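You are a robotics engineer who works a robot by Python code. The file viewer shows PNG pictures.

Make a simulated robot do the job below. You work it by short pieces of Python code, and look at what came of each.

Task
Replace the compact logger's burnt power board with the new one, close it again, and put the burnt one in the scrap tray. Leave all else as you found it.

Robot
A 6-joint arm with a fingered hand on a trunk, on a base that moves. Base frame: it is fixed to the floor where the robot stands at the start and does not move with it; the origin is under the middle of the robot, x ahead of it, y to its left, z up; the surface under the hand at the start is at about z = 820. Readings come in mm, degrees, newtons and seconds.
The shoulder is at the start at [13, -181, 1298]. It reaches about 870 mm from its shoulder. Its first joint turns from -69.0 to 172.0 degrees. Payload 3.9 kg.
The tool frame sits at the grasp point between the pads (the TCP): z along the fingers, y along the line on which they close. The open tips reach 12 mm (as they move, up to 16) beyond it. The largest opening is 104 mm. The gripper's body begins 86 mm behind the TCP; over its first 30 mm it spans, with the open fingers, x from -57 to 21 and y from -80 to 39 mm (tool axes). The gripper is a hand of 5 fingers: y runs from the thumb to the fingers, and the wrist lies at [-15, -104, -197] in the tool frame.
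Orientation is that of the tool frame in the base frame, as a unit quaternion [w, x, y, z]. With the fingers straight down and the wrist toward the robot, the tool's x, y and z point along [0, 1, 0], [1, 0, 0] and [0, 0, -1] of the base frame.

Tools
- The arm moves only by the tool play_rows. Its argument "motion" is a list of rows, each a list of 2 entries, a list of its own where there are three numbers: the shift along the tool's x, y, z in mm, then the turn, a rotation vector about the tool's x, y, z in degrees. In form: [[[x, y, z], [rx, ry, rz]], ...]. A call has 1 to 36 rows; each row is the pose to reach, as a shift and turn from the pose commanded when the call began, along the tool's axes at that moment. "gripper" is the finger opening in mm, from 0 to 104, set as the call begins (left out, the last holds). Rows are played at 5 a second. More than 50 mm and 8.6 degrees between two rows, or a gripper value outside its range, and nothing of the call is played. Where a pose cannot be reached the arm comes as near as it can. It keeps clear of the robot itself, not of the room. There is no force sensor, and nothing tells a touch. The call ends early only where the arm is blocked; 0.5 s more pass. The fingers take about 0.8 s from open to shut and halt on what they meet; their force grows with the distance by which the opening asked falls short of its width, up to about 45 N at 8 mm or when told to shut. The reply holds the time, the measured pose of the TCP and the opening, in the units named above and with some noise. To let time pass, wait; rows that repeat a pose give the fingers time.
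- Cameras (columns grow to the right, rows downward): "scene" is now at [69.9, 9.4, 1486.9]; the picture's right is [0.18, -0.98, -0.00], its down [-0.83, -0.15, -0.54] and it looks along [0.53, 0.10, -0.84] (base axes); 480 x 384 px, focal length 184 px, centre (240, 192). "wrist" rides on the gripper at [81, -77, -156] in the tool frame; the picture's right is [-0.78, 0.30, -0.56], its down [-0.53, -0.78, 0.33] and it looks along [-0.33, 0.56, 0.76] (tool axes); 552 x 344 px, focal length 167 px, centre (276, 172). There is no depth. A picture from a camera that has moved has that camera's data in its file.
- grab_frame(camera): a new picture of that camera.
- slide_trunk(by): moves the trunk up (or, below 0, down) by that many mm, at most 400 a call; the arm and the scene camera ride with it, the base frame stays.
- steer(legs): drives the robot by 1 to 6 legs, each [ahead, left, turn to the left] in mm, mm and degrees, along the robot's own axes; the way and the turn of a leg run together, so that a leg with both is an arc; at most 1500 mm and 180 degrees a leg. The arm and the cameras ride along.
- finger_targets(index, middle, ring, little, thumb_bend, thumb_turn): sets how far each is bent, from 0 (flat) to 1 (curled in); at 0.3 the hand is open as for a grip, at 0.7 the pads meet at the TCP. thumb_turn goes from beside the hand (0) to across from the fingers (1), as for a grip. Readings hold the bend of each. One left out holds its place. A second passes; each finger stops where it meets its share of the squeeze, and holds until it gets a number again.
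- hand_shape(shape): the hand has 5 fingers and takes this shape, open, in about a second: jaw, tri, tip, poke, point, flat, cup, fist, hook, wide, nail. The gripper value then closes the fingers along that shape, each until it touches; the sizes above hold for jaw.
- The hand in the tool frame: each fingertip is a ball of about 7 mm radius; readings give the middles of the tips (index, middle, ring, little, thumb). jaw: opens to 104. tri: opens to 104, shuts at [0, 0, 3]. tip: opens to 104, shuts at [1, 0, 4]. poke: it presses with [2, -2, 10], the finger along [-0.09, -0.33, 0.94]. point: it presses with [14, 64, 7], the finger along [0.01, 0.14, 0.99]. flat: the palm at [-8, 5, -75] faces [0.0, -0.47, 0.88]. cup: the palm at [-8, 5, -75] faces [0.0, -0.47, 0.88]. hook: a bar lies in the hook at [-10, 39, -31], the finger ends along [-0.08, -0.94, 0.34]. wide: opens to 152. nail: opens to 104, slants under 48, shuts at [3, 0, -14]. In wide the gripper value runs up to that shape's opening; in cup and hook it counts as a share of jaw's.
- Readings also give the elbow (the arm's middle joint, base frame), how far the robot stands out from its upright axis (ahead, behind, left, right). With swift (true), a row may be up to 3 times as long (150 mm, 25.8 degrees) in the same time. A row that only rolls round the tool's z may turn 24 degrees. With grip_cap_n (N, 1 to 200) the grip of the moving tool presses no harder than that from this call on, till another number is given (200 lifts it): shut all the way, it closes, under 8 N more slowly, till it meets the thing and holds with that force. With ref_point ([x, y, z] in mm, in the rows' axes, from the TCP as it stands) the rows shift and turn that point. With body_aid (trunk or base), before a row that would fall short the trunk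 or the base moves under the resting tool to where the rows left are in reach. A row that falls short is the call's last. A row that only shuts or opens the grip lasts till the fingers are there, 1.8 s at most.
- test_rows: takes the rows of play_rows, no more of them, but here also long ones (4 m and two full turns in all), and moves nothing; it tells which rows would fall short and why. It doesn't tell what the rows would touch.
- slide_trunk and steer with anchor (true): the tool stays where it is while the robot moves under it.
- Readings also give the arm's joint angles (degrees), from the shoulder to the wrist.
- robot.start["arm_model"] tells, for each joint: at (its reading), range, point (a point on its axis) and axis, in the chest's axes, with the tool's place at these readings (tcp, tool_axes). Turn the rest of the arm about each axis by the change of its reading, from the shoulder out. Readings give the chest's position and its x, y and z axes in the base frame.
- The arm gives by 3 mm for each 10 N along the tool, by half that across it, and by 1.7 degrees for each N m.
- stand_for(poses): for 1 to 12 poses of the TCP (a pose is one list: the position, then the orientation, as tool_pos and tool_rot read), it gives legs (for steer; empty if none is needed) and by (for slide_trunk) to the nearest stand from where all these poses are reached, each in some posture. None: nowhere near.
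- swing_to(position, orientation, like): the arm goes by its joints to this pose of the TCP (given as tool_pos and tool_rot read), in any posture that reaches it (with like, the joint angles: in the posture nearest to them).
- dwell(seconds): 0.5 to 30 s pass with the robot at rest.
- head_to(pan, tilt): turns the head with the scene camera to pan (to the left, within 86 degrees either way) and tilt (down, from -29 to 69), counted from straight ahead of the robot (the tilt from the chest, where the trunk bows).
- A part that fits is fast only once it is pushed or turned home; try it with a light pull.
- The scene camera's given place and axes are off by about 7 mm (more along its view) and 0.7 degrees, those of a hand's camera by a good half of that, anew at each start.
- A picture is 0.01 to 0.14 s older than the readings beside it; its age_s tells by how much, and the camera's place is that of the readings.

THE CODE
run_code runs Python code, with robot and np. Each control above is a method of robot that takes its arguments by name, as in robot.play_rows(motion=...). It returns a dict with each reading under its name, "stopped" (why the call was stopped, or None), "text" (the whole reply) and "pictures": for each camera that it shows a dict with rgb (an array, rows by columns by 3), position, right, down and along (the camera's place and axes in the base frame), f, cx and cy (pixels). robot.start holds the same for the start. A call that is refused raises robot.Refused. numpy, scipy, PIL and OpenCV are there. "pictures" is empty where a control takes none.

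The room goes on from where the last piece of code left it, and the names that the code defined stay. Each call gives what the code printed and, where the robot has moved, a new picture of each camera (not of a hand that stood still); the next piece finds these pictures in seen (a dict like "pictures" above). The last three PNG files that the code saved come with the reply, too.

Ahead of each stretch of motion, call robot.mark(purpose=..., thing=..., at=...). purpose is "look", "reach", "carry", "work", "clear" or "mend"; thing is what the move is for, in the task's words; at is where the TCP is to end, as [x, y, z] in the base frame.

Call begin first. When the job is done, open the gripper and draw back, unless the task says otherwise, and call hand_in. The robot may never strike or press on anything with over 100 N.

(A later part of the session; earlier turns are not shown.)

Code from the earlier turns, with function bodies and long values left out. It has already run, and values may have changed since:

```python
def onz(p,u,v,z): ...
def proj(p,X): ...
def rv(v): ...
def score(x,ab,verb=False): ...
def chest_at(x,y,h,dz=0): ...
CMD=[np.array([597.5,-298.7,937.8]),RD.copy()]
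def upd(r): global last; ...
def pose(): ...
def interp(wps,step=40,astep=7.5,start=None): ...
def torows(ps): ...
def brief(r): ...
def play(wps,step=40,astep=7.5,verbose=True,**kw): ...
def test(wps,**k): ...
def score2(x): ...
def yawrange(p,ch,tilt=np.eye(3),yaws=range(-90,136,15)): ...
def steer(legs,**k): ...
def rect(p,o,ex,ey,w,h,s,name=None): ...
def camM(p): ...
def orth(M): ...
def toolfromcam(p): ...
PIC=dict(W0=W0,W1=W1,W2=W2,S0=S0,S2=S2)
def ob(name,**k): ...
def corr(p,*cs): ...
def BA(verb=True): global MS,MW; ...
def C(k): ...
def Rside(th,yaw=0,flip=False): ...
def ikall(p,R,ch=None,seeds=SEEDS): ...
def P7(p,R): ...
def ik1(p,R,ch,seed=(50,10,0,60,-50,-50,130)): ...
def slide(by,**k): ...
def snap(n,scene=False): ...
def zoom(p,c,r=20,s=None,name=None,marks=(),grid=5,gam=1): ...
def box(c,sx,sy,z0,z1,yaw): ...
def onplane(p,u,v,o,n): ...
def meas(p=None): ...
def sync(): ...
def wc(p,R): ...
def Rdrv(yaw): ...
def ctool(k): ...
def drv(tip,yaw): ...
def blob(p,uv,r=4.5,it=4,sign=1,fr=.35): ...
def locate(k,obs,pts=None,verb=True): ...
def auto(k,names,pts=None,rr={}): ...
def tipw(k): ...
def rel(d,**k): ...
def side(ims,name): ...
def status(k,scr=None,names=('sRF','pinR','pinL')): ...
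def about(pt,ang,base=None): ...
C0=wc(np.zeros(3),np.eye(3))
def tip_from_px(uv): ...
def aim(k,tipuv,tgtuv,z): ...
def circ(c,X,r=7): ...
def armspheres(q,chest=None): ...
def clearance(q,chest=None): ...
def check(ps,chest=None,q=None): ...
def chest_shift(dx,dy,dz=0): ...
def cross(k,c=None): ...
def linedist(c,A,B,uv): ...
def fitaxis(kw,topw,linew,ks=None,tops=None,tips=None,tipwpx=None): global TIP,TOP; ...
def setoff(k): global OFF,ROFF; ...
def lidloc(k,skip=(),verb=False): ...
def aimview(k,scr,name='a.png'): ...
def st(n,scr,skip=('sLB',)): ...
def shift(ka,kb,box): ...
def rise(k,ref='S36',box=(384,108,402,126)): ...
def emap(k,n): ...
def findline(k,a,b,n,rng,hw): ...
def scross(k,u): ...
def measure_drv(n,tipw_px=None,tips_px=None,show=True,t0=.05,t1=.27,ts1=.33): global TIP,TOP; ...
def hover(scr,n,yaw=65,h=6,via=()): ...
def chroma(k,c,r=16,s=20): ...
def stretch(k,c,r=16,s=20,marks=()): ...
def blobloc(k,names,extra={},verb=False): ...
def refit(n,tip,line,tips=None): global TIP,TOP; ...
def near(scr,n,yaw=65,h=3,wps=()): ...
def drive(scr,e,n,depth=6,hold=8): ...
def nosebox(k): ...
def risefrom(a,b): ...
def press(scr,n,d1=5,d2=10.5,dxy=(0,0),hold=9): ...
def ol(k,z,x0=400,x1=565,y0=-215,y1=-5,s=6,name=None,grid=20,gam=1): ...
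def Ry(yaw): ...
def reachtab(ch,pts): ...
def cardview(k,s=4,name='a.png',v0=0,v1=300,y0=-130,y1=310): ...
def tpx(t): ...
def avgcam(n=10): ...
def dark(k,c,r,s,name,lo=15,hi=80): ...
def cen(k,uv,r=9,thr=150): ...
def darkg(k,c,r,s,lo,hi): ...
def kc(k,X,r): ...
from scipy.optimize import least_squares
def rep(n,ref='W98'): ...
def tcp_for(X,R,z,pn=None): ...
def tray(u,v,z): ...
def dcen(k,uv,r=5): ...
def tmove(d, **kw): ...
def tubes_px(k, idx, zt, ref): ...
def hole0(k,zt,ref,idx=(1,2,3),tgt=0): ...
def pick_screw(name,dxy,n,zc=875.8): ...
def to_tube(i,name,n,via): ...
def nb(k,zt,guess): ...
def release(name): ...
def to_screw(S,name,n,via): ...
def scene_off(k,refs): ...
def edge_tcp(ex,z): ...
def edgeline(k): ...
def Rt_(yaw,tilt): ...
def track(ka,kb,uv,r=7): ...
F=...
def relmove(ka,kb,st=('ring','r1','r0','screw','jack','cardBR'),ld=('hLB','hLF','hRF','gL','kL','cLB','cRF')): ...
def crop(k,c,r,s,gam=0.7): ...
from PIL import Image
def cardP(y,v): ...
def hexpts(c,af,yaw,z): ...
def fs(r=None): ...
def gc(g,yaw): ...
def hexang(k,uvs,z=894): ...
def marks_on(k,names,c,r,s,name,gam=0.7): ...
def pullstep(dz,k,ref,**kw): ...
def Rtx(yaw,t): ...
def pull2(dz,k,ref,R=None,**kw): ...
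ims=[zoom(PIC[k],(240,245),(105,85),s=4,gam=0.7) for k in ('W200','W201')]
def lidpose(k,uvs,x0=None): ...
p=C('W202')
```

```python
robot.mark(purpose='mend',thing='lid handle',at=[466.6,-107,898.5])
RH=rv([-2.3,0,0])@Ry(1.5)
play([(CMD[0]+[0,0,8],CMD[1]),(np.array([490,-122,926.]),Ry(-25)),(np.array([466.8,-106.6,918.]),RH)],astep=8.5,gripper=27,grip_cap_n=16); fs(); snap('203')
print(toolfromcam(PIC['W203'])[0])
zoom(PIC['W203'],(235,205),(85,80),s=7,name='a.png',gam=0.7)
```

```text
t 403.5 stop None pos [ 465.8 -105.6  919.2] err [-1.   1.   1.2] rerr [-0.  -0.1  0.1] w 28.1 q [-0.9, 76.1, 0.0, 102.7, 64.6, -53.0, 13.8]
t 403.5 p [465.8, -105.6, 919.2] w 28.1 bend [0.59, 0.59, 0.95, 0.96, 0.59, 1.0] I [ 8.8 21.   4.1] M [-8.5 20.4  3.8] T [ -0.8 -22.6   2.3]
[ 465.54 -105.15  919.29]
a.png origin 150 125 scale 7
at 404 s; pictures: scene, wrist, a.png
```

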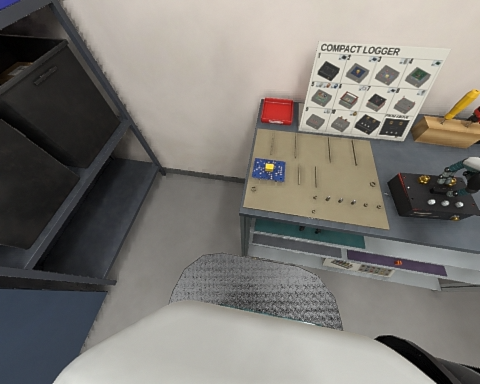

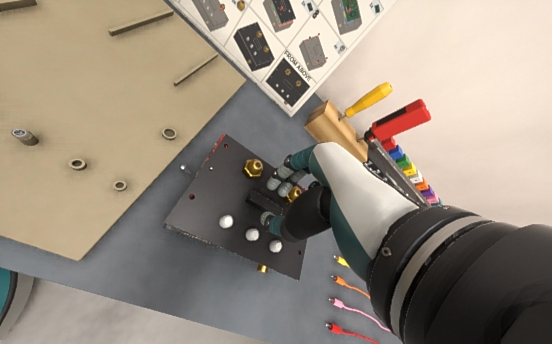

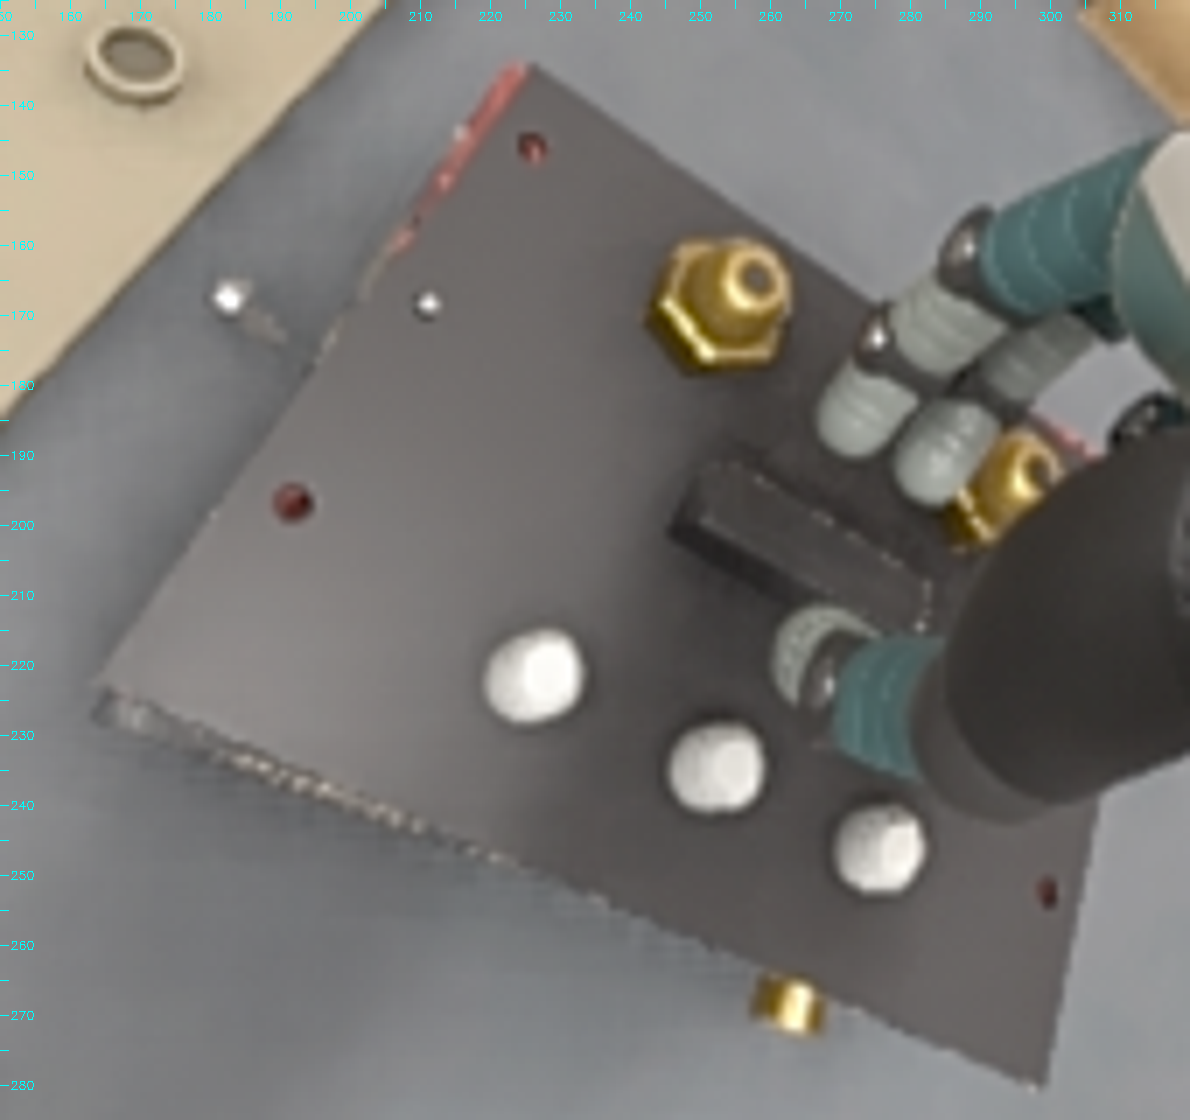

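```python
LP=lidpose('W203',{'hLB':(226,146),'hLF':(191.8,196.7),'pinL':(211.2,168.3),'kL':(226.2,221.5),'kM':(252.3,234.5),'kR':(275.6,246.2),'gL':(257.7,164.5),'hRF':(299.6,252.3),'cRF':(299.5,280.5),'cLB':(225.5,134)})
Tp,TR=toolfromcam(PIC['W203'])
c0=np.array([472.7,-109.4,882.]); Rl=rv(LP[3:])
print('lid centre in tool',np.round(TR.T@(c0+LP[:3]-Tp),1),'normal in tool',np.round(TR.T@Rl[:,2],3))
zt=(TR.T@(c0+LP[:3]-Tp))[2]-15.4
for uv in [(253.5,189.3),(249.7,198.3),(283,208.3),(281.5,215)]: print(np.round(tray(*uv,zt),1))
print(check([(np.array([466,-106,935.]),Ry(1.5)),(np.array([560,0,935.]),Ry(1)),(np.array([652,133,900.]),Ry(0)),(np.array([652,133,850.]),Ry(0))]))
```

```text
W203 [-4.5  0.2  1.8 -0.9  1.  -2.4] 1.1
lid centre in tool [-2.6  2.5 35.7] normal in tool [-0.03  0.02 -1.  ]
[23.4  9.1 20.3]
[23.2 -3.9 20.3]
[-25.8   7.7  20.3]
[-26.5  -1.8  20.3]
(0.0, 28.0, [44, 7, 70, 7, -73, -2], (88, 'bench', 1))
at 404 s; pictures: none, as the robot has not moved
```

```python
tgt=CMD[0]+CMD[1]@np.array([-1.8,3.3,21.0])
play([(CMD[0]+CMD[1]@np.array([-1.8,3.3,9.0]),RH),(tgt,RH,6)]); fs(); snap('204'); print(CMD[0])
STH=('ring','r1','r0','screw','cardBR'); 
# move lid features to the lid's present pose for tracking
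F0={n:F[n] for n in ('hLB','hLF','pinL','kL','kM','kR','gL','hRF','cRF','cLB')}
for n in F0: F[n+'x']=tuple(c0+(np.array(F0[n],float)-c0)@Rl.T+LP[:3])
LDH=tuple(n+'x' for n in ('hLB','hLF','pinL','kL','kM','kR','gL','hRF'))
def ft_(**k):
    r=upd(robot.finger_targets(**k)); fs(); return r
ft_(index=0.65,middle=0.65,thumb_bend=0.65); snap('205'); relmove('W204','W205',st=STH,ld=LDH)
ims=[zoom(PIC[k],(272,200),(30,28),s=12,gam=0.6) for k in ('W204','W205')]
Image.fromarray(np.hstack(ims)).save('a.png')
```

```text
t 404.5 stop None pos [ 468.3 -109.9  898. ] err [-1.8 -0.7  0.9] rerr [ 0.1 -0.1 -0. ] w 28.2 q [2.5, 69.5, 0.0, 99.9, 61.4, -56.2, 9.6]
t 404.5 p [468.3, -109.9, 898.0] w 28.2 bend [0.59, 0.59, 0.95, 0.96, 0.59, 1.0] I [ 8.8 21.   4.1] M [-8.5 20.4  3.8] T [ -0.8 -22.6   2.3]
[ 470.15 -109.15  897.09]
t 405.7 p [468.8, -110.8, 899.4] w 12.4 bend [0.66, 0.65, 0.95, 0.96, 0.67, 1.0] I [ 6.2 13.1  4.5] M [-11.   14.    3.6] T [ -0.5 -12.9   3.7]
W204 W205 static [ 0.65  0.28  0.01 -0.1   0.16  0.02] 0.14 lid [ 1.4   0.22 -0.85 -0.12 -0.28  0.18] 0.51
at 406 s; pictures: scene, wrist, a.png
```

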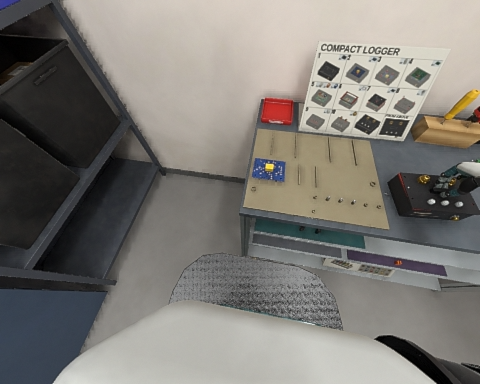

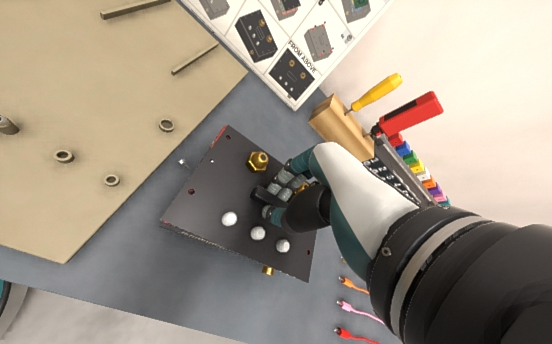

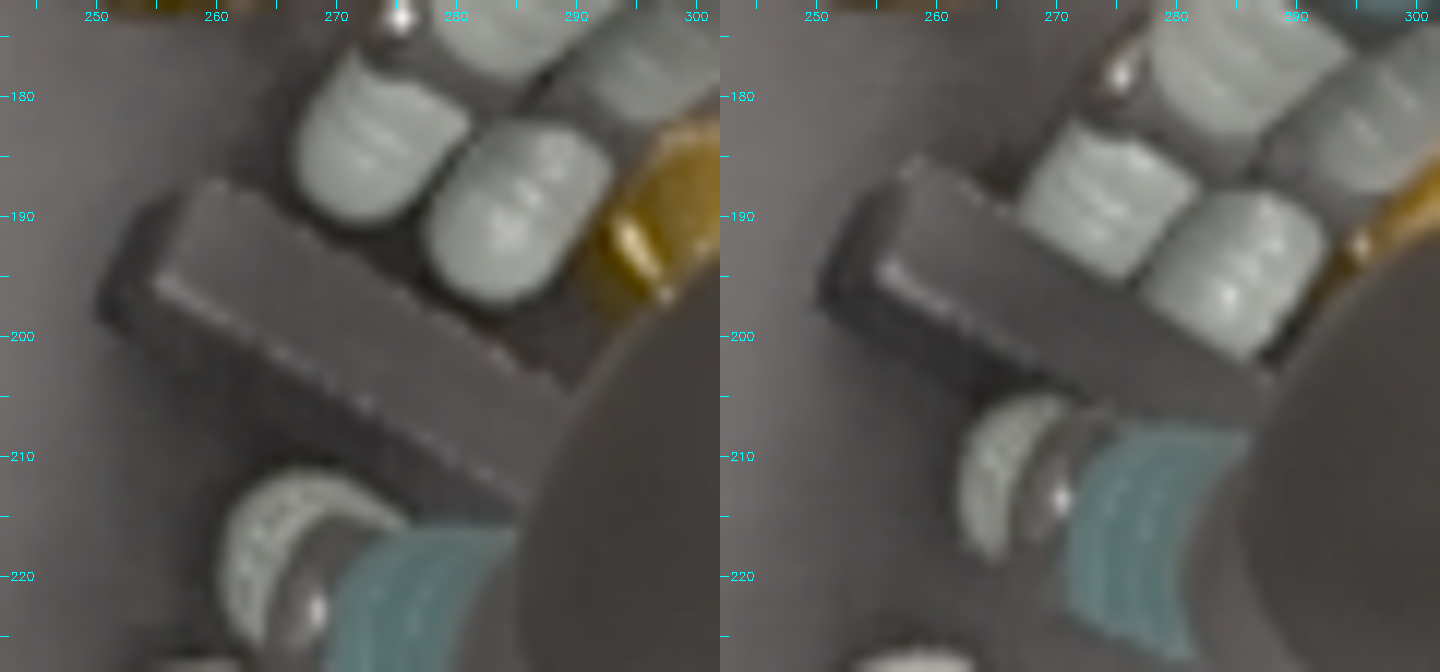

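```python
ft_(index=0.675,middle=0.675,thumb_bend=0.675); snap('206'); relmove('W205','W206',st=STH,ld=LDH)
ims=[zoom(PIC[k],(272,200),(30,28),s=12,gam=0.6) for k in ('W205','W206')]
Image.fromarray(np.hstack(ims)).save('a.png')
```

```text
t 407.1 p [467.8, -109.5, 898.8] w 10.9 bend [0.65, 0.67, 0.95, 0.96, 0.68, 1.0] I [ 5.6 12.3  4.4] M [-9.9 12.   3.8] T [ -0.5 -12.9   3.7]
W205 W206 static [-0.36  0.13  0.43 -0.04  0.06 -0.03] 0.08 lid [-0.66  0.26  0.59  0.29  0.22  0.05] 0.19
at 407 s; pictures: scene, wrist, a.png
```

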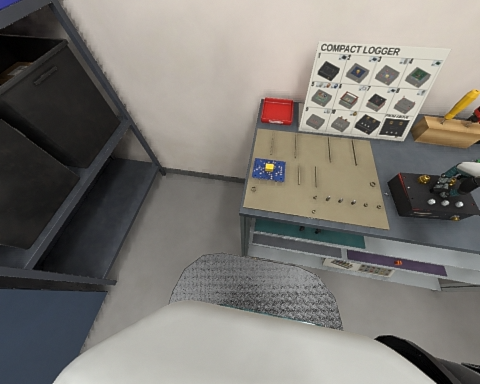

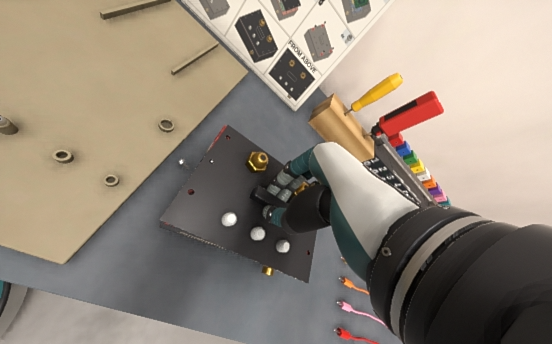

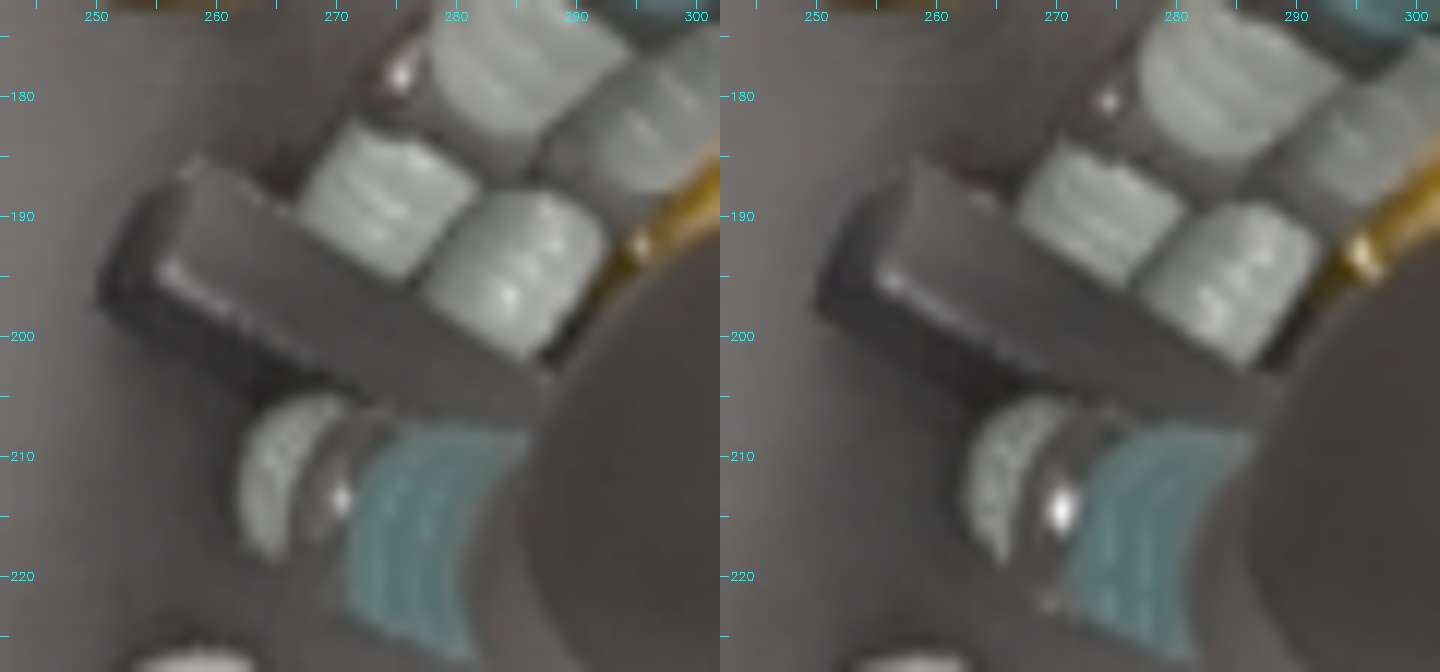

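```python
robot.mark(purpose='carry',thing='lid',at=[470,-109,935])
def pull3(dz,k,ref,R=None,**kw):
    play([(CMD[0]+[0,0,dz],CMD[1] if R is None else R,4)],verbose=False,**kw); fs(); snap(k); print('cmd z',CMD[0][2]); return relmove(ref,'W'+k,st=STH,ld=LDH)
pull3(8,'207','W206')
ims=[zoom(PIC[k],(240,205),(85,80),s=5,gam=0.7) for k in ('W206','W207')]
Image.fromarray(np.hstack(ims)).save('a.png')
```

```text
t 407.9 p [469.1, -108.0, 904.5] w 10.8 bend [0.65, 0.65, 0.95, 0.96, 0.66, 1.0] I [ 6.  12.5  5. ] M [-12.   12.3   4.5] T [ -0.3 -12.2   2.5]
cmd z 905.0856634333284
W206 W207 static [-0.74 -0.56 -5.46  0.09  0.01 -0.04] 0.08 lid [ 0.22 -1.17 -1.59  0.3  -0.2   1.98] 78.79
at 408 s; pictures: scene, wrist, a.png
```

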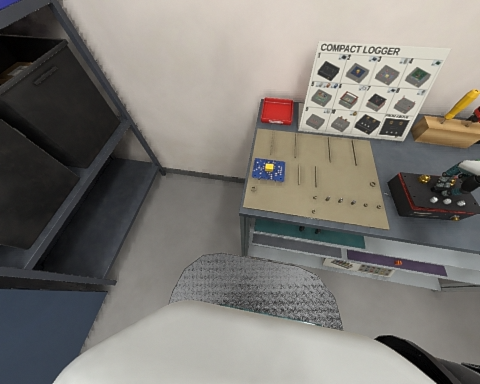

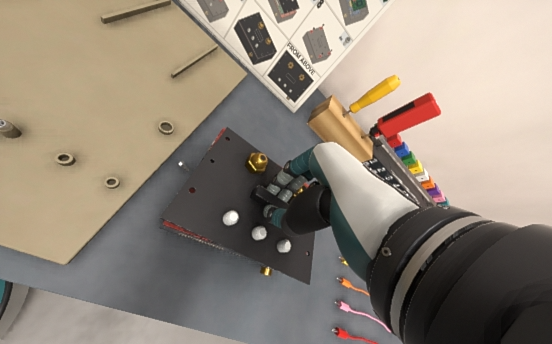

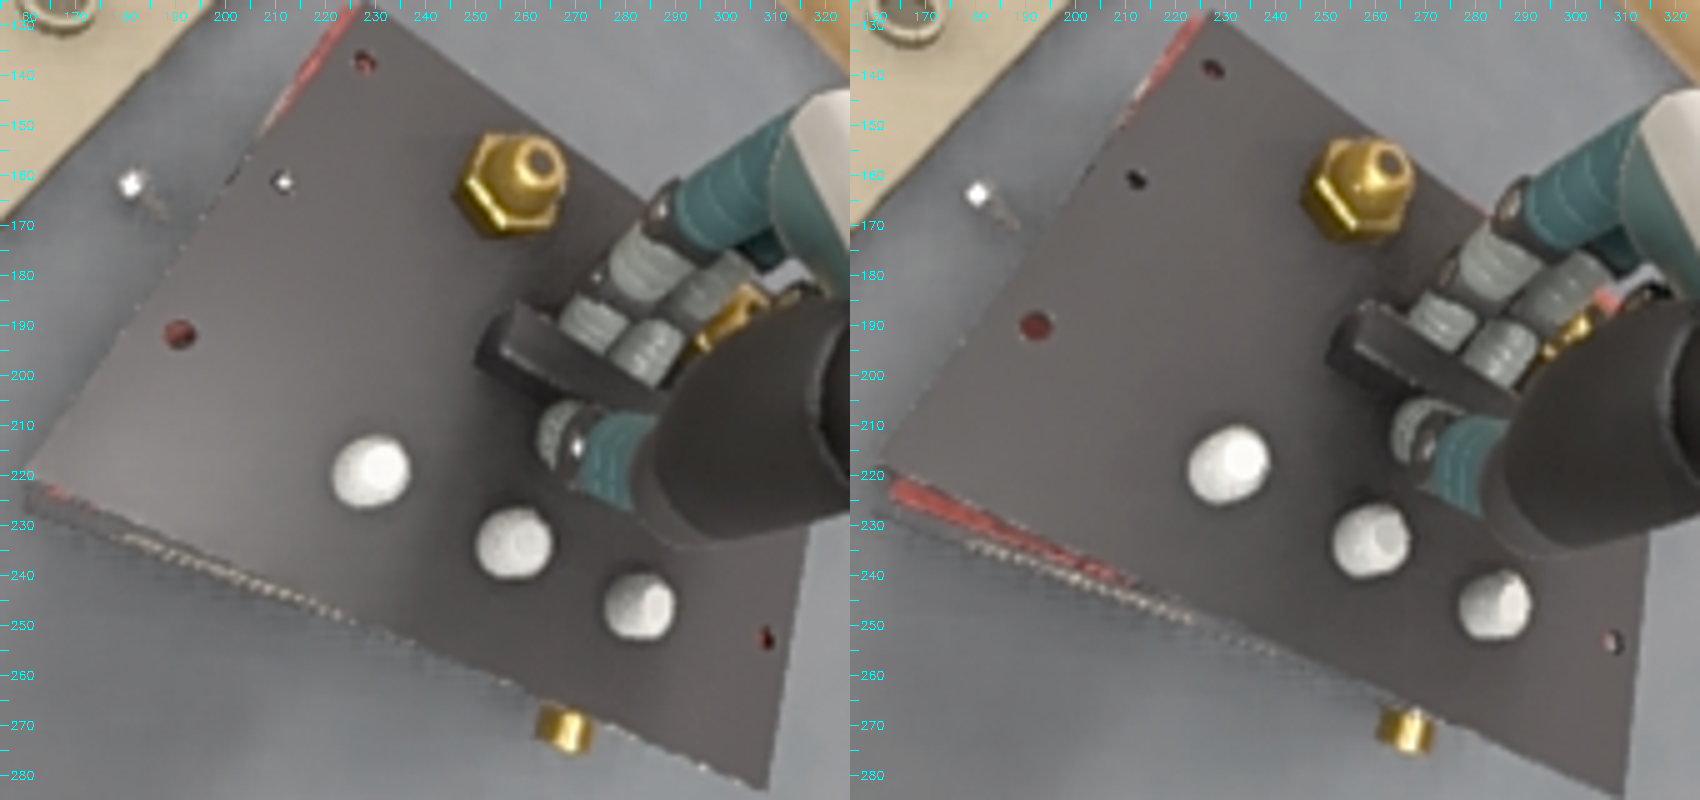

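```python
play([(CMD[0]+[0,0,12],CMD[1],6)]); fs(); snap('208',True)
def lid_in_tool(k,uv0,kref):
    # features tracked from kref; returns pose of lid in tool frame
    uvs={n:np.array(u,float)+(track(kref,k,np.array(u,float)) if k!=kref else 0) for n,u in uv0.items()}
    P=np.array([F[n] for n in uvs],float)-c0; U=np.array(list(uvs.values()))
    Rz=rv([0,0,-4.2]); P=P@Rz.T   # lid frame
    R0=Ry(0).T
    def px(X):
        d=X-C0['position']; z=d@C0['along']; return np.stack([276+C0['f']*(d@C0['right'])/z,172+C0['f']*(d@C0['down'])/z],1)
    f=lambda x:(px((P@rv(x[3:]).T)@R0.T+x[:3])-U).ravel()
    s=least_squares(f,[0,0,14,0,0,0],loss='soft_l1',f_scale=.5); print(k,'lid centre in tool',np.round(s.x[:3],1),'rot (level-hand axes)',np.round(s.x[3:],1),'res',np.abs(s.fun).max().round(1)); return s.x
UV6={'hLB':(227.8,137.5),'hLF':(191,191.8),'kL':(229.3,219),'kM':(258,233.5),'kR':(283,246),'gL':(263,157),'hRF':(308.3,252.7)}
for k in ('W206','W207','W208'): lid_in_tool(k,UV6,'W206')
ims=[zoom(PIC[k],(240,205),(85,85),s=5,gam=0.7) for k in ('W207','W208')]
Image.fromarray(np.hstack(ims)).save('a.png')
zoom(PIC['S208'],(425,195),(45,35),s=12,gam=0.7,name='b.png')
```

```text
t 408.6 stop None pos [ 470.8 -109.2  917.9] err [ 0.7 -0.   0.8] rerr [ 0.1 -0.1 -0. ] w 11.4 q [2.2, 72.8, 0.0, 101.3, 63.6, -56.1, 11.4]
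t 408.6 p [470.8, -109.2, 917.9] w 11.4 bend [0.64, 0.65, 0.95, 0.96, 0.66, 1.0] I [ 6.  12.5  5. ] M [-12.   12.3   4.5] T [ -0.3 -12.2   2.5]
W206 lid centre in tool [ 1.2  1.  14. ] rot (level-hand axes) [1.2 1.4 0.5] res 1.4
W207 lid centre in tool [ 0.2  2.  16.1] rot (level-hand axes) [1.5 3.6 1.3] res 82.5
W208 lid centre in tool [-2.5  6.  19.7] rot (level-hand axes) [-6.5 -3.2  2.6] res 83.0
b.png origin 380 160 scale 12
at 409 s; pictures: scene, wrist, a.png, b.png
```

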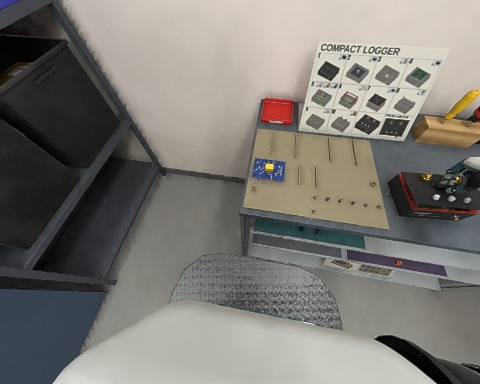

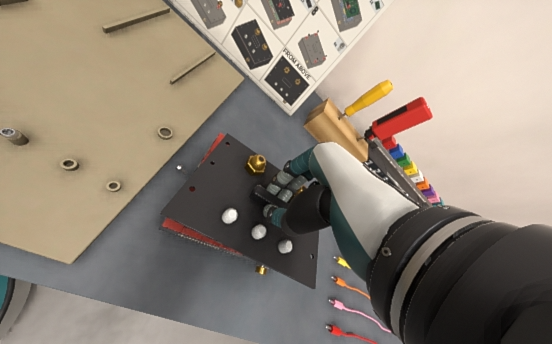

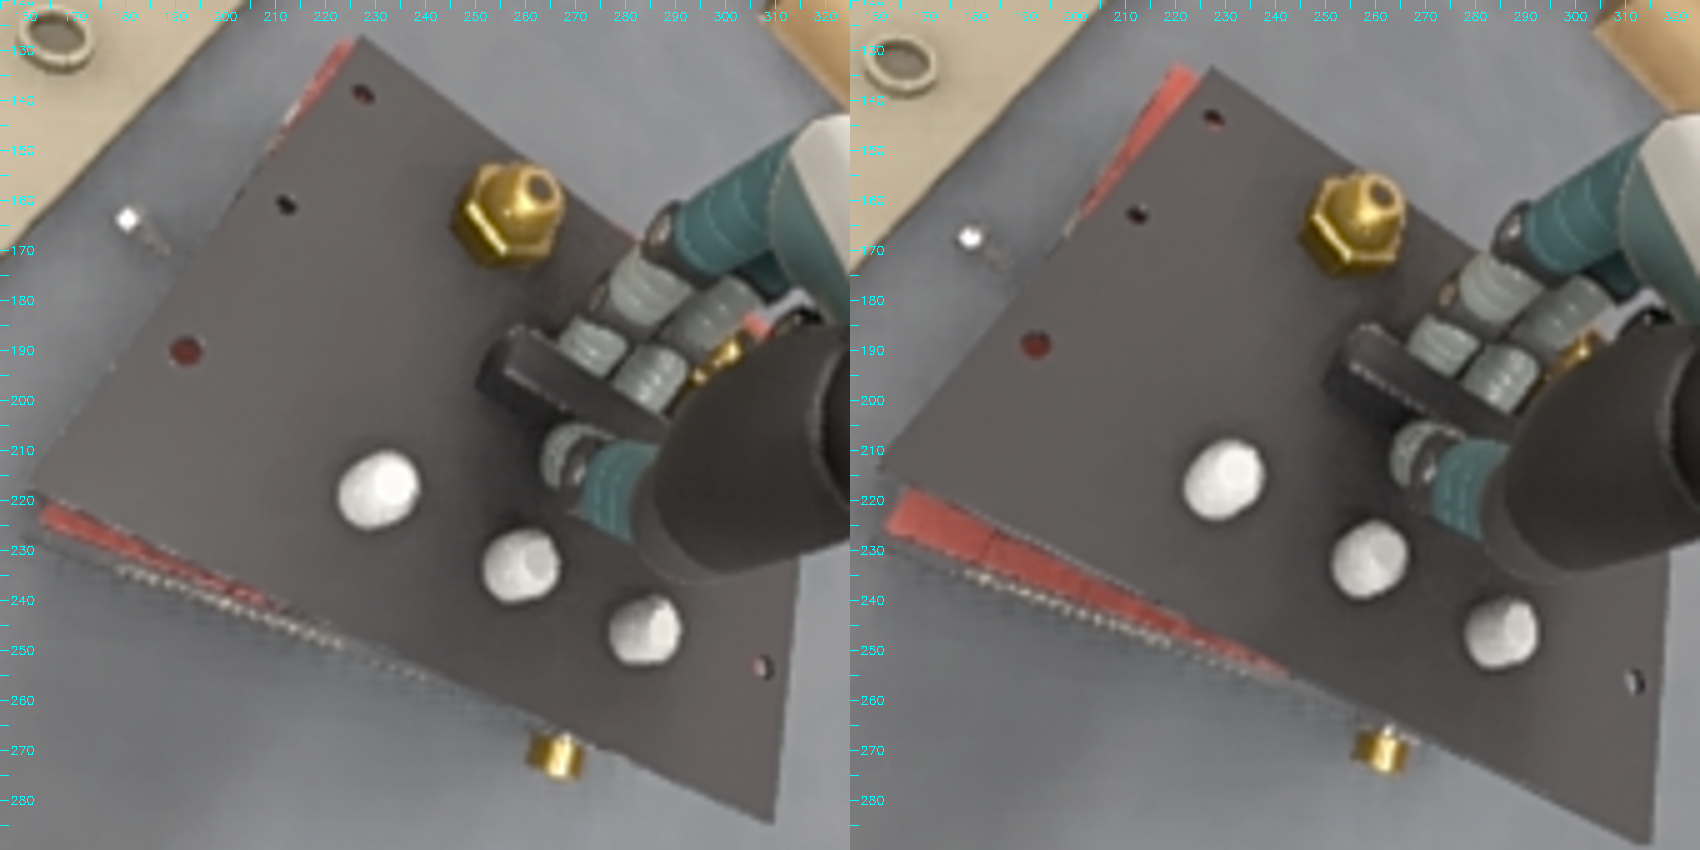

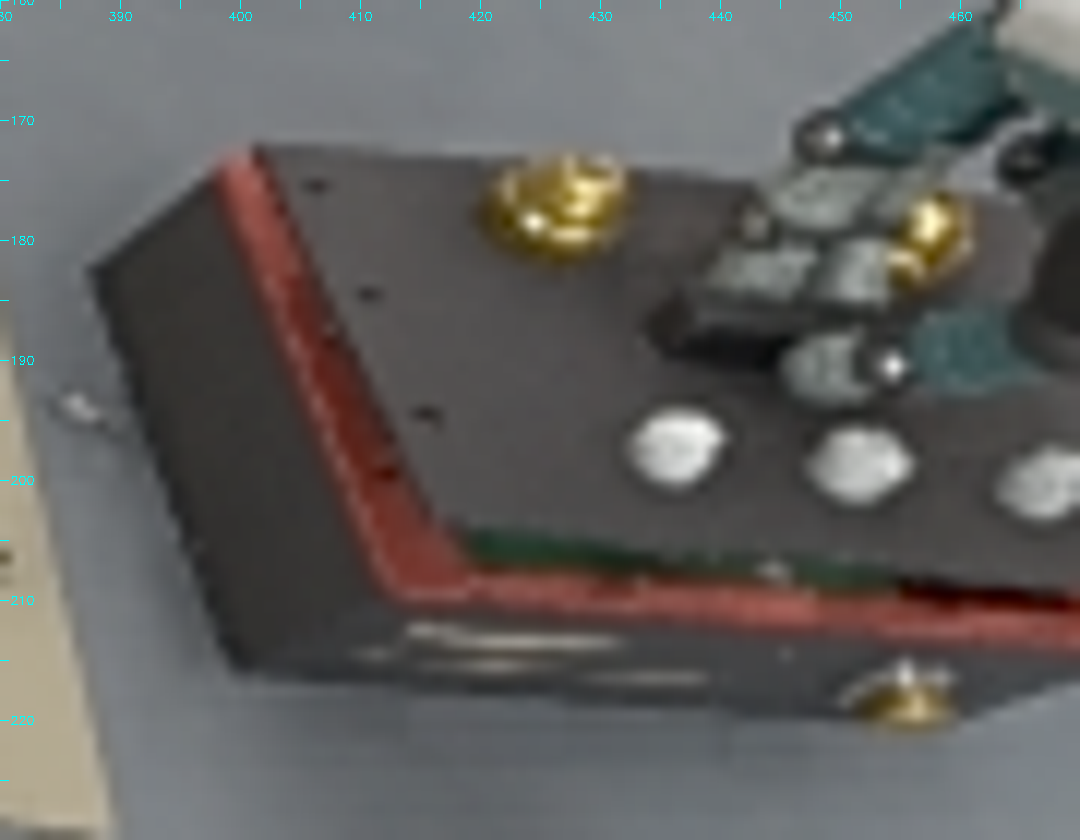

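```python
UV8={'hLB':(227.7,143.3),'hLF':(192,188.8),'kL':(229.7,216),'kM':(258.8,232),'kR':(285.3,246.5),'gL':(261,158.5),'hRF':(312,256.5),'pinL':(212.5,162.8),'cRF':(315,289),'cLB':(227.5,133)}
UV7={'hLB':(227.5,138.7),'hLF':(192.2,190),'kL':(230.7,218),'kM':(259.2,233),'kR':(284,246.3),'gL':(262.8,157.5),'hRF':(307.7,253.3),'pinL':(212.3,161),'cRF':(309.5,284.7),'cLB':(227,127)}
lid_in_tool('W207',UV7,'W207'); x8=lid_in_tool('W208',UV8,'W208')
```

```text
W207 lid centre in tool [ 0.9  0.9 15.8] rot (level-hand axes) [ 2.8  6.2 -0.1] res 1.6
W208 lid centre in tool [ 0.   0.6 16.5] rot (level-hand axes) [-2.7  9.6 -2.6] res 1.7
at 409 s; pictures: none, as the robot has not moved
```

```python
ft_(index=0.695,middle=0.695,thumb_bend=0.69); snap('209')
x9=lid_in_tool('W209',UV8,'W208')
ims=[zoom(PIC[k],(240,205),(85,85),s=5,gam=0.7) for k in ('W208','W209')]
Image.fromarray(np.hstack(ims)).save('a.png')
ims=[zoom(PIC[k],(272,200),(30,28),s=12,gam=0.6) for k in ('W208','W209')]
Image.fromarray(np.hstack(ims)).save('b.png')
```

```text
t 409.5 p [469.3, -109.8, 918.8] w 3.8 bend [0.68, 0.7, 0.95, 0.96, 0.69, 1.0] I [6.  8.8 4.1] M [-9.8  7.1  3.7] T [-1.6 -8.6  3.3]
W209 lid centre in tool [-0.6  0.4 32.3] rot (level-hand axes) [ 1.1 -8.1 -2.6] res 60.0
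at 410 s; pictures: scene, wrist, a.png, b.png
```

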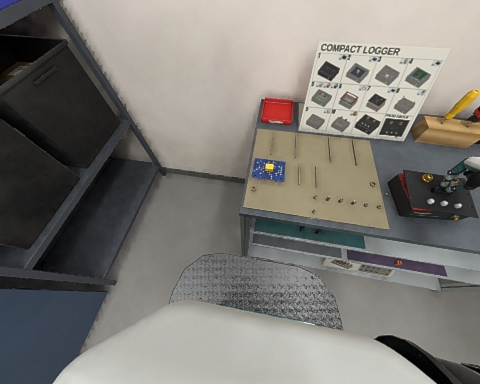

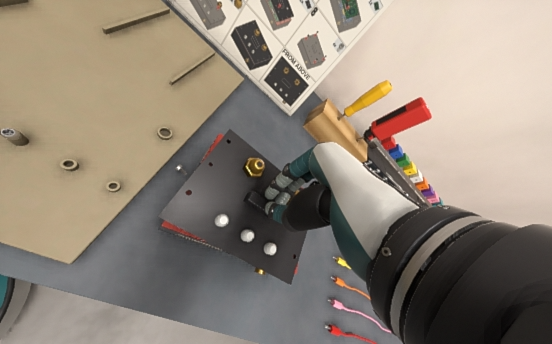

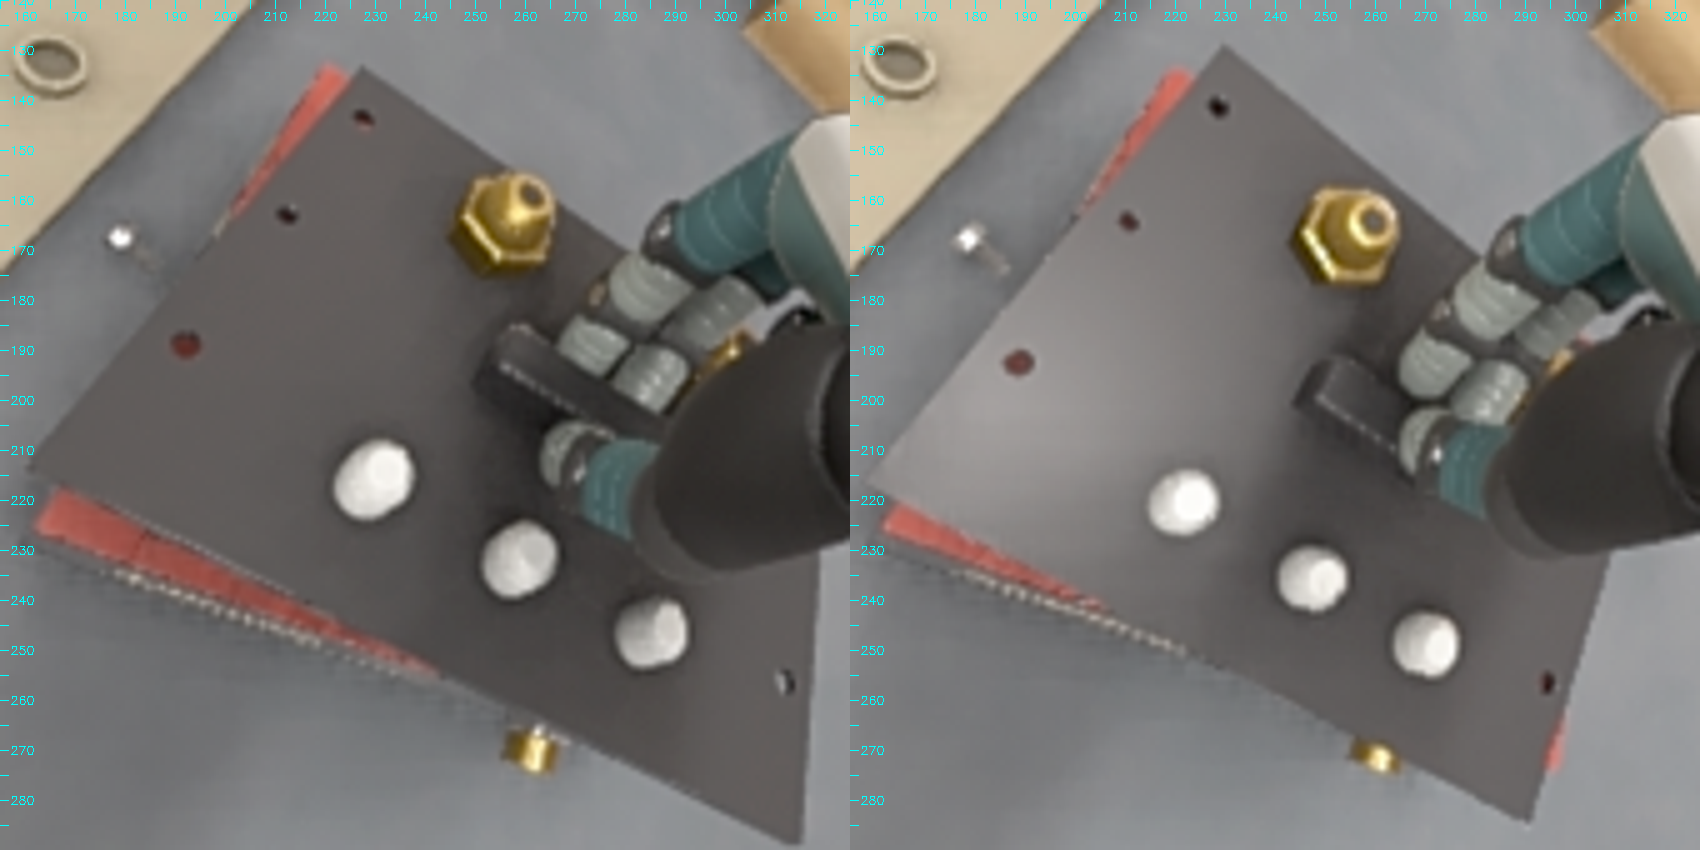

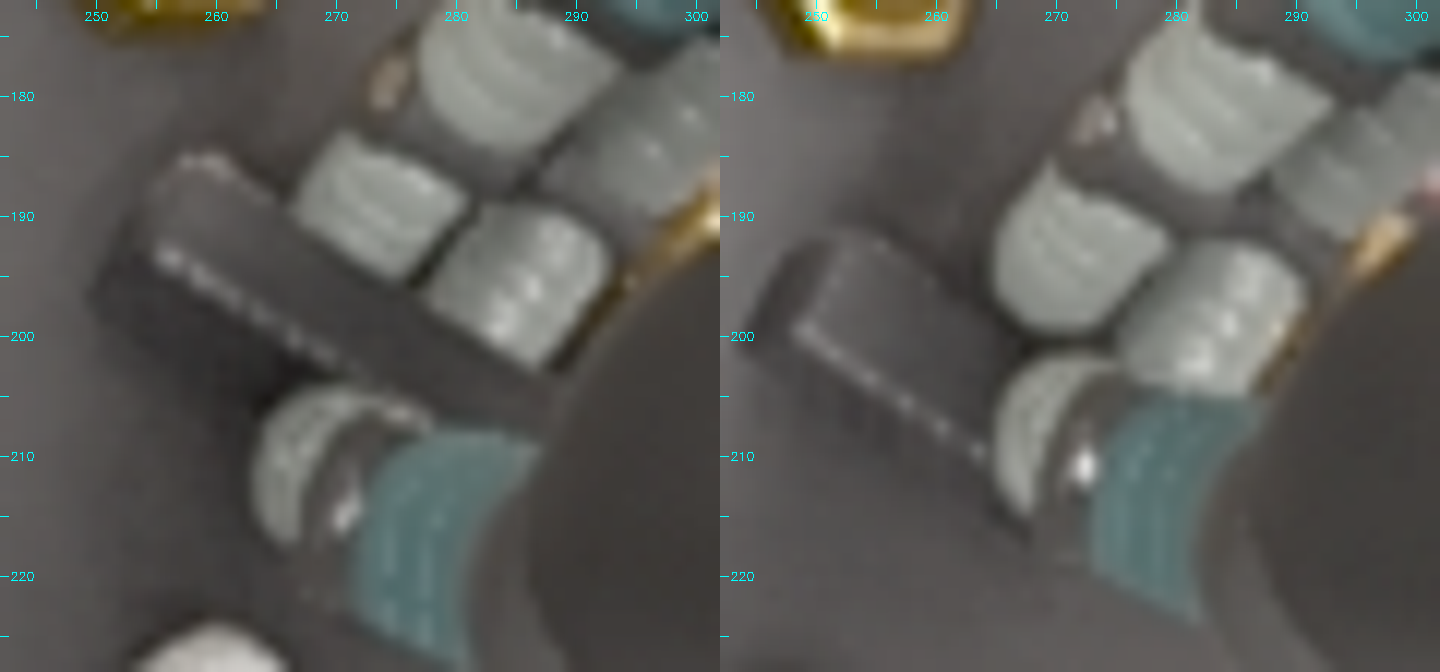

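```python
UV9={'hLB':(228.5,141.3),'hLF':(188.8,192.5),'pinL':(210.8,164),'kL':(222,220.3),'kM':(247.5,235.6),'kR':(270.3,248.8),'gL':(259.7,164),'hRF':(294.5,256.5),'cRF':(291,284.3),'cLB':(229.7,128.8)}
LP=lidpose('W209',UV9); x9=lid_in_tool('W209',UV9,'W209'); print(toolfromcam(PIC['W209'])[0])
# same fit on a picture with known seated lid, for bias
zoom(PIC['W186'],(240,205),(85,85),s=6,gam=0.7,name='a.png')
zt=x9[2]-15.4
for uv in [(251.5,191),(248.5,199.5),(264,210)]: print(np.round(tray(*uv,zt),1))
```

```text
W209 [-4.1  0.1  3.1  2.1 -3.5 -5.6] 1.1
W209 lid centre in tool [ 0.8 -0.7 32.2] rot (level-hand axes) [ 4.2 -3.6 -2.8] res 1.1
[ 469.26 -108.92  917.12]
a.png origin 155 120 scale 6
[26.   4.  16.8]
[25.1 -7.4 16.8]
[ 1.4 -9.2 16.8]
at 410 s; pictures: a.png
```

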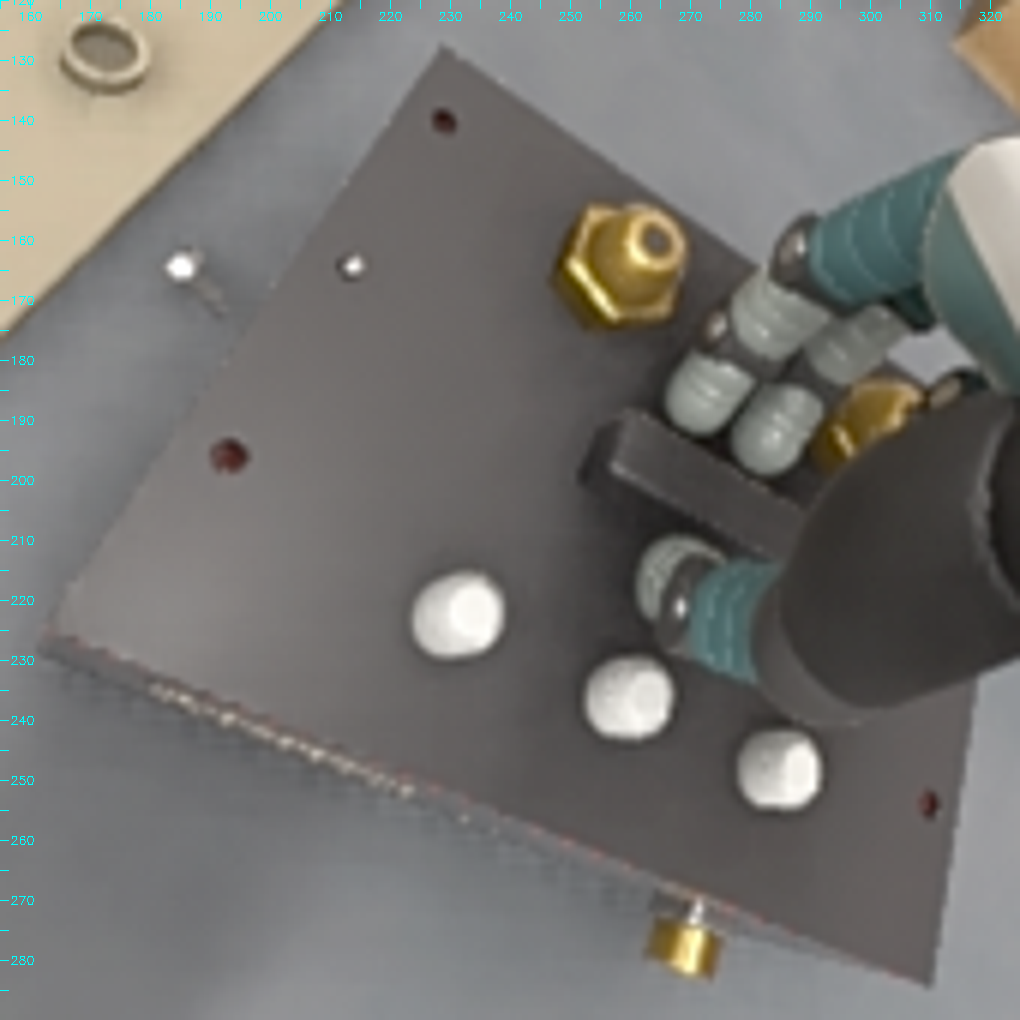

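```python
UV186={'hLB':(229,140.2),'hLF':(193,195.8),'pinL':(213.7,164.3),'kL':(231.3,222.3),'kM':(259.7,236.2),'kR':(284.7,248.2),'gL':(264.3,160.2),'hRF':(309.5,253.8),'cRF':(310.3,284),'cLB':(228.8,127.3)}
OBS={'W186':UV186,'W209':UV9,'W208':UV8,'W207':UV7,
'W203':{'hLB':(226,146),'hLF':(191.8,196.7),'pinL':(211.2,168.3),'kL':(226.2,221.5),'kM':(252.3,234.5),'kR':(275.6,246.2),'gL':(257.7,164.5),'hRF':(299.6,252.3),'cRF':(299.5,280.5),'cLB':(225.5,134)},
'W202':{'hLB':(165.3,256.3),'hLF':(202.3,330),'pinL':(183.8,293.5),'kL':(247,302.5),'kM':(272,278.5),'kR':(292.3,259),'gL':(219,242),'hRF':(308.5,233.5),'cRF':(321,249.5)},
'W199':{'hLB':(163,264.3),'pinL':(188.3,308),'kL':(261,310),'kM':(284.7,280.5),'kR':(303.3,257),'gL':(227.3,241),'cRF':(329,244.5),'cLB':(140,253.5)},
'W169':{'hLB':(239.4,178.2),'hLF':(209.3,250.2),'pinL':(226,210.2),'kL':(250.2,272.7),'kM':(279,281),'kR':(304,288),'gL':(278.5,199),'hRF':(327,286.2),'cRF':(329.7,319),'cLB':(238,163.7)}}
def lidmodel(m):
    hx,cx,cy,kx,ky,kz,gx,gy,gz,px_=m; hy=81.0
    return {'hLB':(hx,hy,0),'hLF':(-hx,hy,0),'hRF':(-hx,-hy,0),'hRB':(hx,-hy,0),'pinL':(px_,hy,0),'pinR':(px_,-hy,0),'cLB':(cx,cy,0),'cRF':(-cx,-cy,0),'cLF':(-cx,cy,0),'cRB':(cx,-cy,0),'kL':(kx,ky,kz),'kM':(kx,0,kz),'kR':(kx,-ky,kz),'gL':(gx,gy,gz),'gR':(gx,-gy,gz)}
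def pxt(X):
    d=np.atleast_2d(X)-C0['position']; z=d@C0['along']; return np.stack([276+C0['f']*(d@C0['right'])/z,172+C0['f']*(d@C0['down'])/z],1)
R0T=Ry(0).T
ks=list(OBS); yaw0={'W202':54,'W199':58,'W169':4}
x0=[40,65,90,-40,36,4.5,35,36,21,0]
for k in ks: x0+= [0,0,20,0,0,yaw0.get(k,0)]
for i,k in enumerate(ks):
    if k in('W202','W199'): x0[10+6*i:13+6*i]=[0,-50,20]
    if k=='W169': x0[10+6*i:13+6*i]=[-36,-35,14]
def fb(x):
    M=lidmodel(x[:10]); out=[]
    for i,k in enumerate(ks):
        q=x[10+6*i:16+6*i]; P=np.array([M[n] for n in OBS[k]]); out.append((pxt((P@rv(q[3:]).T)@R0T.T+q[:3])-np.array(list(OBS[k].values()))).ravel())
    return np.concatenate(out)
s=least_squares(fb,x0,loss='soft_l1',f_scale=.4); print(np.round(s.x[:10],1),np.sqrt((s.fun**2).mean()),np.abs(s.fun).max())
for i,k in enumerate(ks): print(k,np.round(s.x[10+6*i:16+6*i],1))
LIDM=lidmodel(s.x[:10])
```

```text
[ 41.5  72.1  86.9 -49.8  36.1   4.2  27.6  34.9  27.1   1.2] 1.5689564817742532 13.81863801751814
W186 [-1.3  8.3 20.6  0.8  7.2  0.5]
W209 [ 1.4  8.  37.3  3.8  4.  -3.3]
W208 [ 0.7  8.3 21.  -2.6 15.1 -3.1]
W207 [ 2.1  9.  20.9  2.5 12.1 -0.4]
W203 [-1.8 10.9 41.1  0.8  8.  -0.4]
W202 [-10.3 -44.   44.   -7.1  -4.3  56.3]
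W199 [ -9.3 -44.8  22.4  -3.2   3.3  59.4]
W169 [-38.6 -23.9  21.4  -0.3   6.    4.3]
at 410 s; pictures: none, as the robot has not moved
```

```python
def lidmodel(m):
    hb,hf,cx,cy,kx,ky,kz,gx,gy,gz=m; hy=81.0; px_=(hb+hf)/2
    return {'hLB':(hb,hy,0),'hLF':(hf,hy,0),'hRF':(hf,-hy,0),'hRB':(hb,-hy,0),'pinL':(px_,hy,0),'pinR':(px_,-hy,0),'cLB':(cx,cy,0),'cRF':(-cx,-cy,0),'cLF':(-cx,cy,0),'cRB':(cx,-cy,0),'kL':(kx,ky,kz),'kM':(kx,0,kz),'kR':(kx,-ky,kz),'gL':(gx,gy,gz),'gR':(gx,-gy,gz)}
x0[:10]=[48,-32,65,90,-40,36,4.5,35,36,21]
s=least_squares(fb,x0,loss='soft_l1',f_scale=.4); print(np.round(s.x[:10],1),np.sqrt((s.fun**2).mean()),np.abs(s.fun).max())
for i,k in enumerate(ks): print(k,np.round(s.x[10+6*i:16+6*i],1))
LIDM=lidmodel(s.x[:10])
def lidtool(uvs,x0=(0,0,15,0,0,0),M=None,v=True):
    M=M or LIDM; P=np.array([M[n] for n in uvs],float); U=np.array(list(uvs.values()),float)
    s=least_squares(lambda q:(pxt((P@rv(q[3:]).T)@R0T.T+q[:3])-U).ravel(),x0,loss='soft_l1',f_scale=.4)
    if v: print('in tool',np.round(s.x[:3],1),'rot',np.round(s.x[3:],1),'res',np.abs(s.fun).max().round(1))
    return s.x
lidtool(UV6)
```

```text
[ 48.  -32.3  64.6  89.6 -40.6  36.1   5.4  36.1  36.2  23.3] 0.16179144753291963 0.6768142138309372
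W186 [-1.4  0.2 16.1  0.4  0.1  0.8]
W209 [ 1.7 -0.5 32.5  3.1 -3.9 -3.2]
W208 [ 1.1  0.5 16.6 -3.3  9.8 -3. ]
W207 [ 1.9  1.  16.2  2.1  6.2 -0.4]
W203 [-1.7  2.7 36.2  0.6  0.9 -0.1]
W202 [-16.3 -48.5  40.4  -4.4  -6.2  55.5]
W199 [-14.  -48.6  15.3   0.3  -0.9  58.3]
W169 [-37.8 -32.2  15.2   0.2  -0.5   4.7]
in tool [ 2.1  1.5 15.1] rot [0.4 0.8 0.2] res 0.1
at 410 s; pictures: none, as the robot has not moved
```

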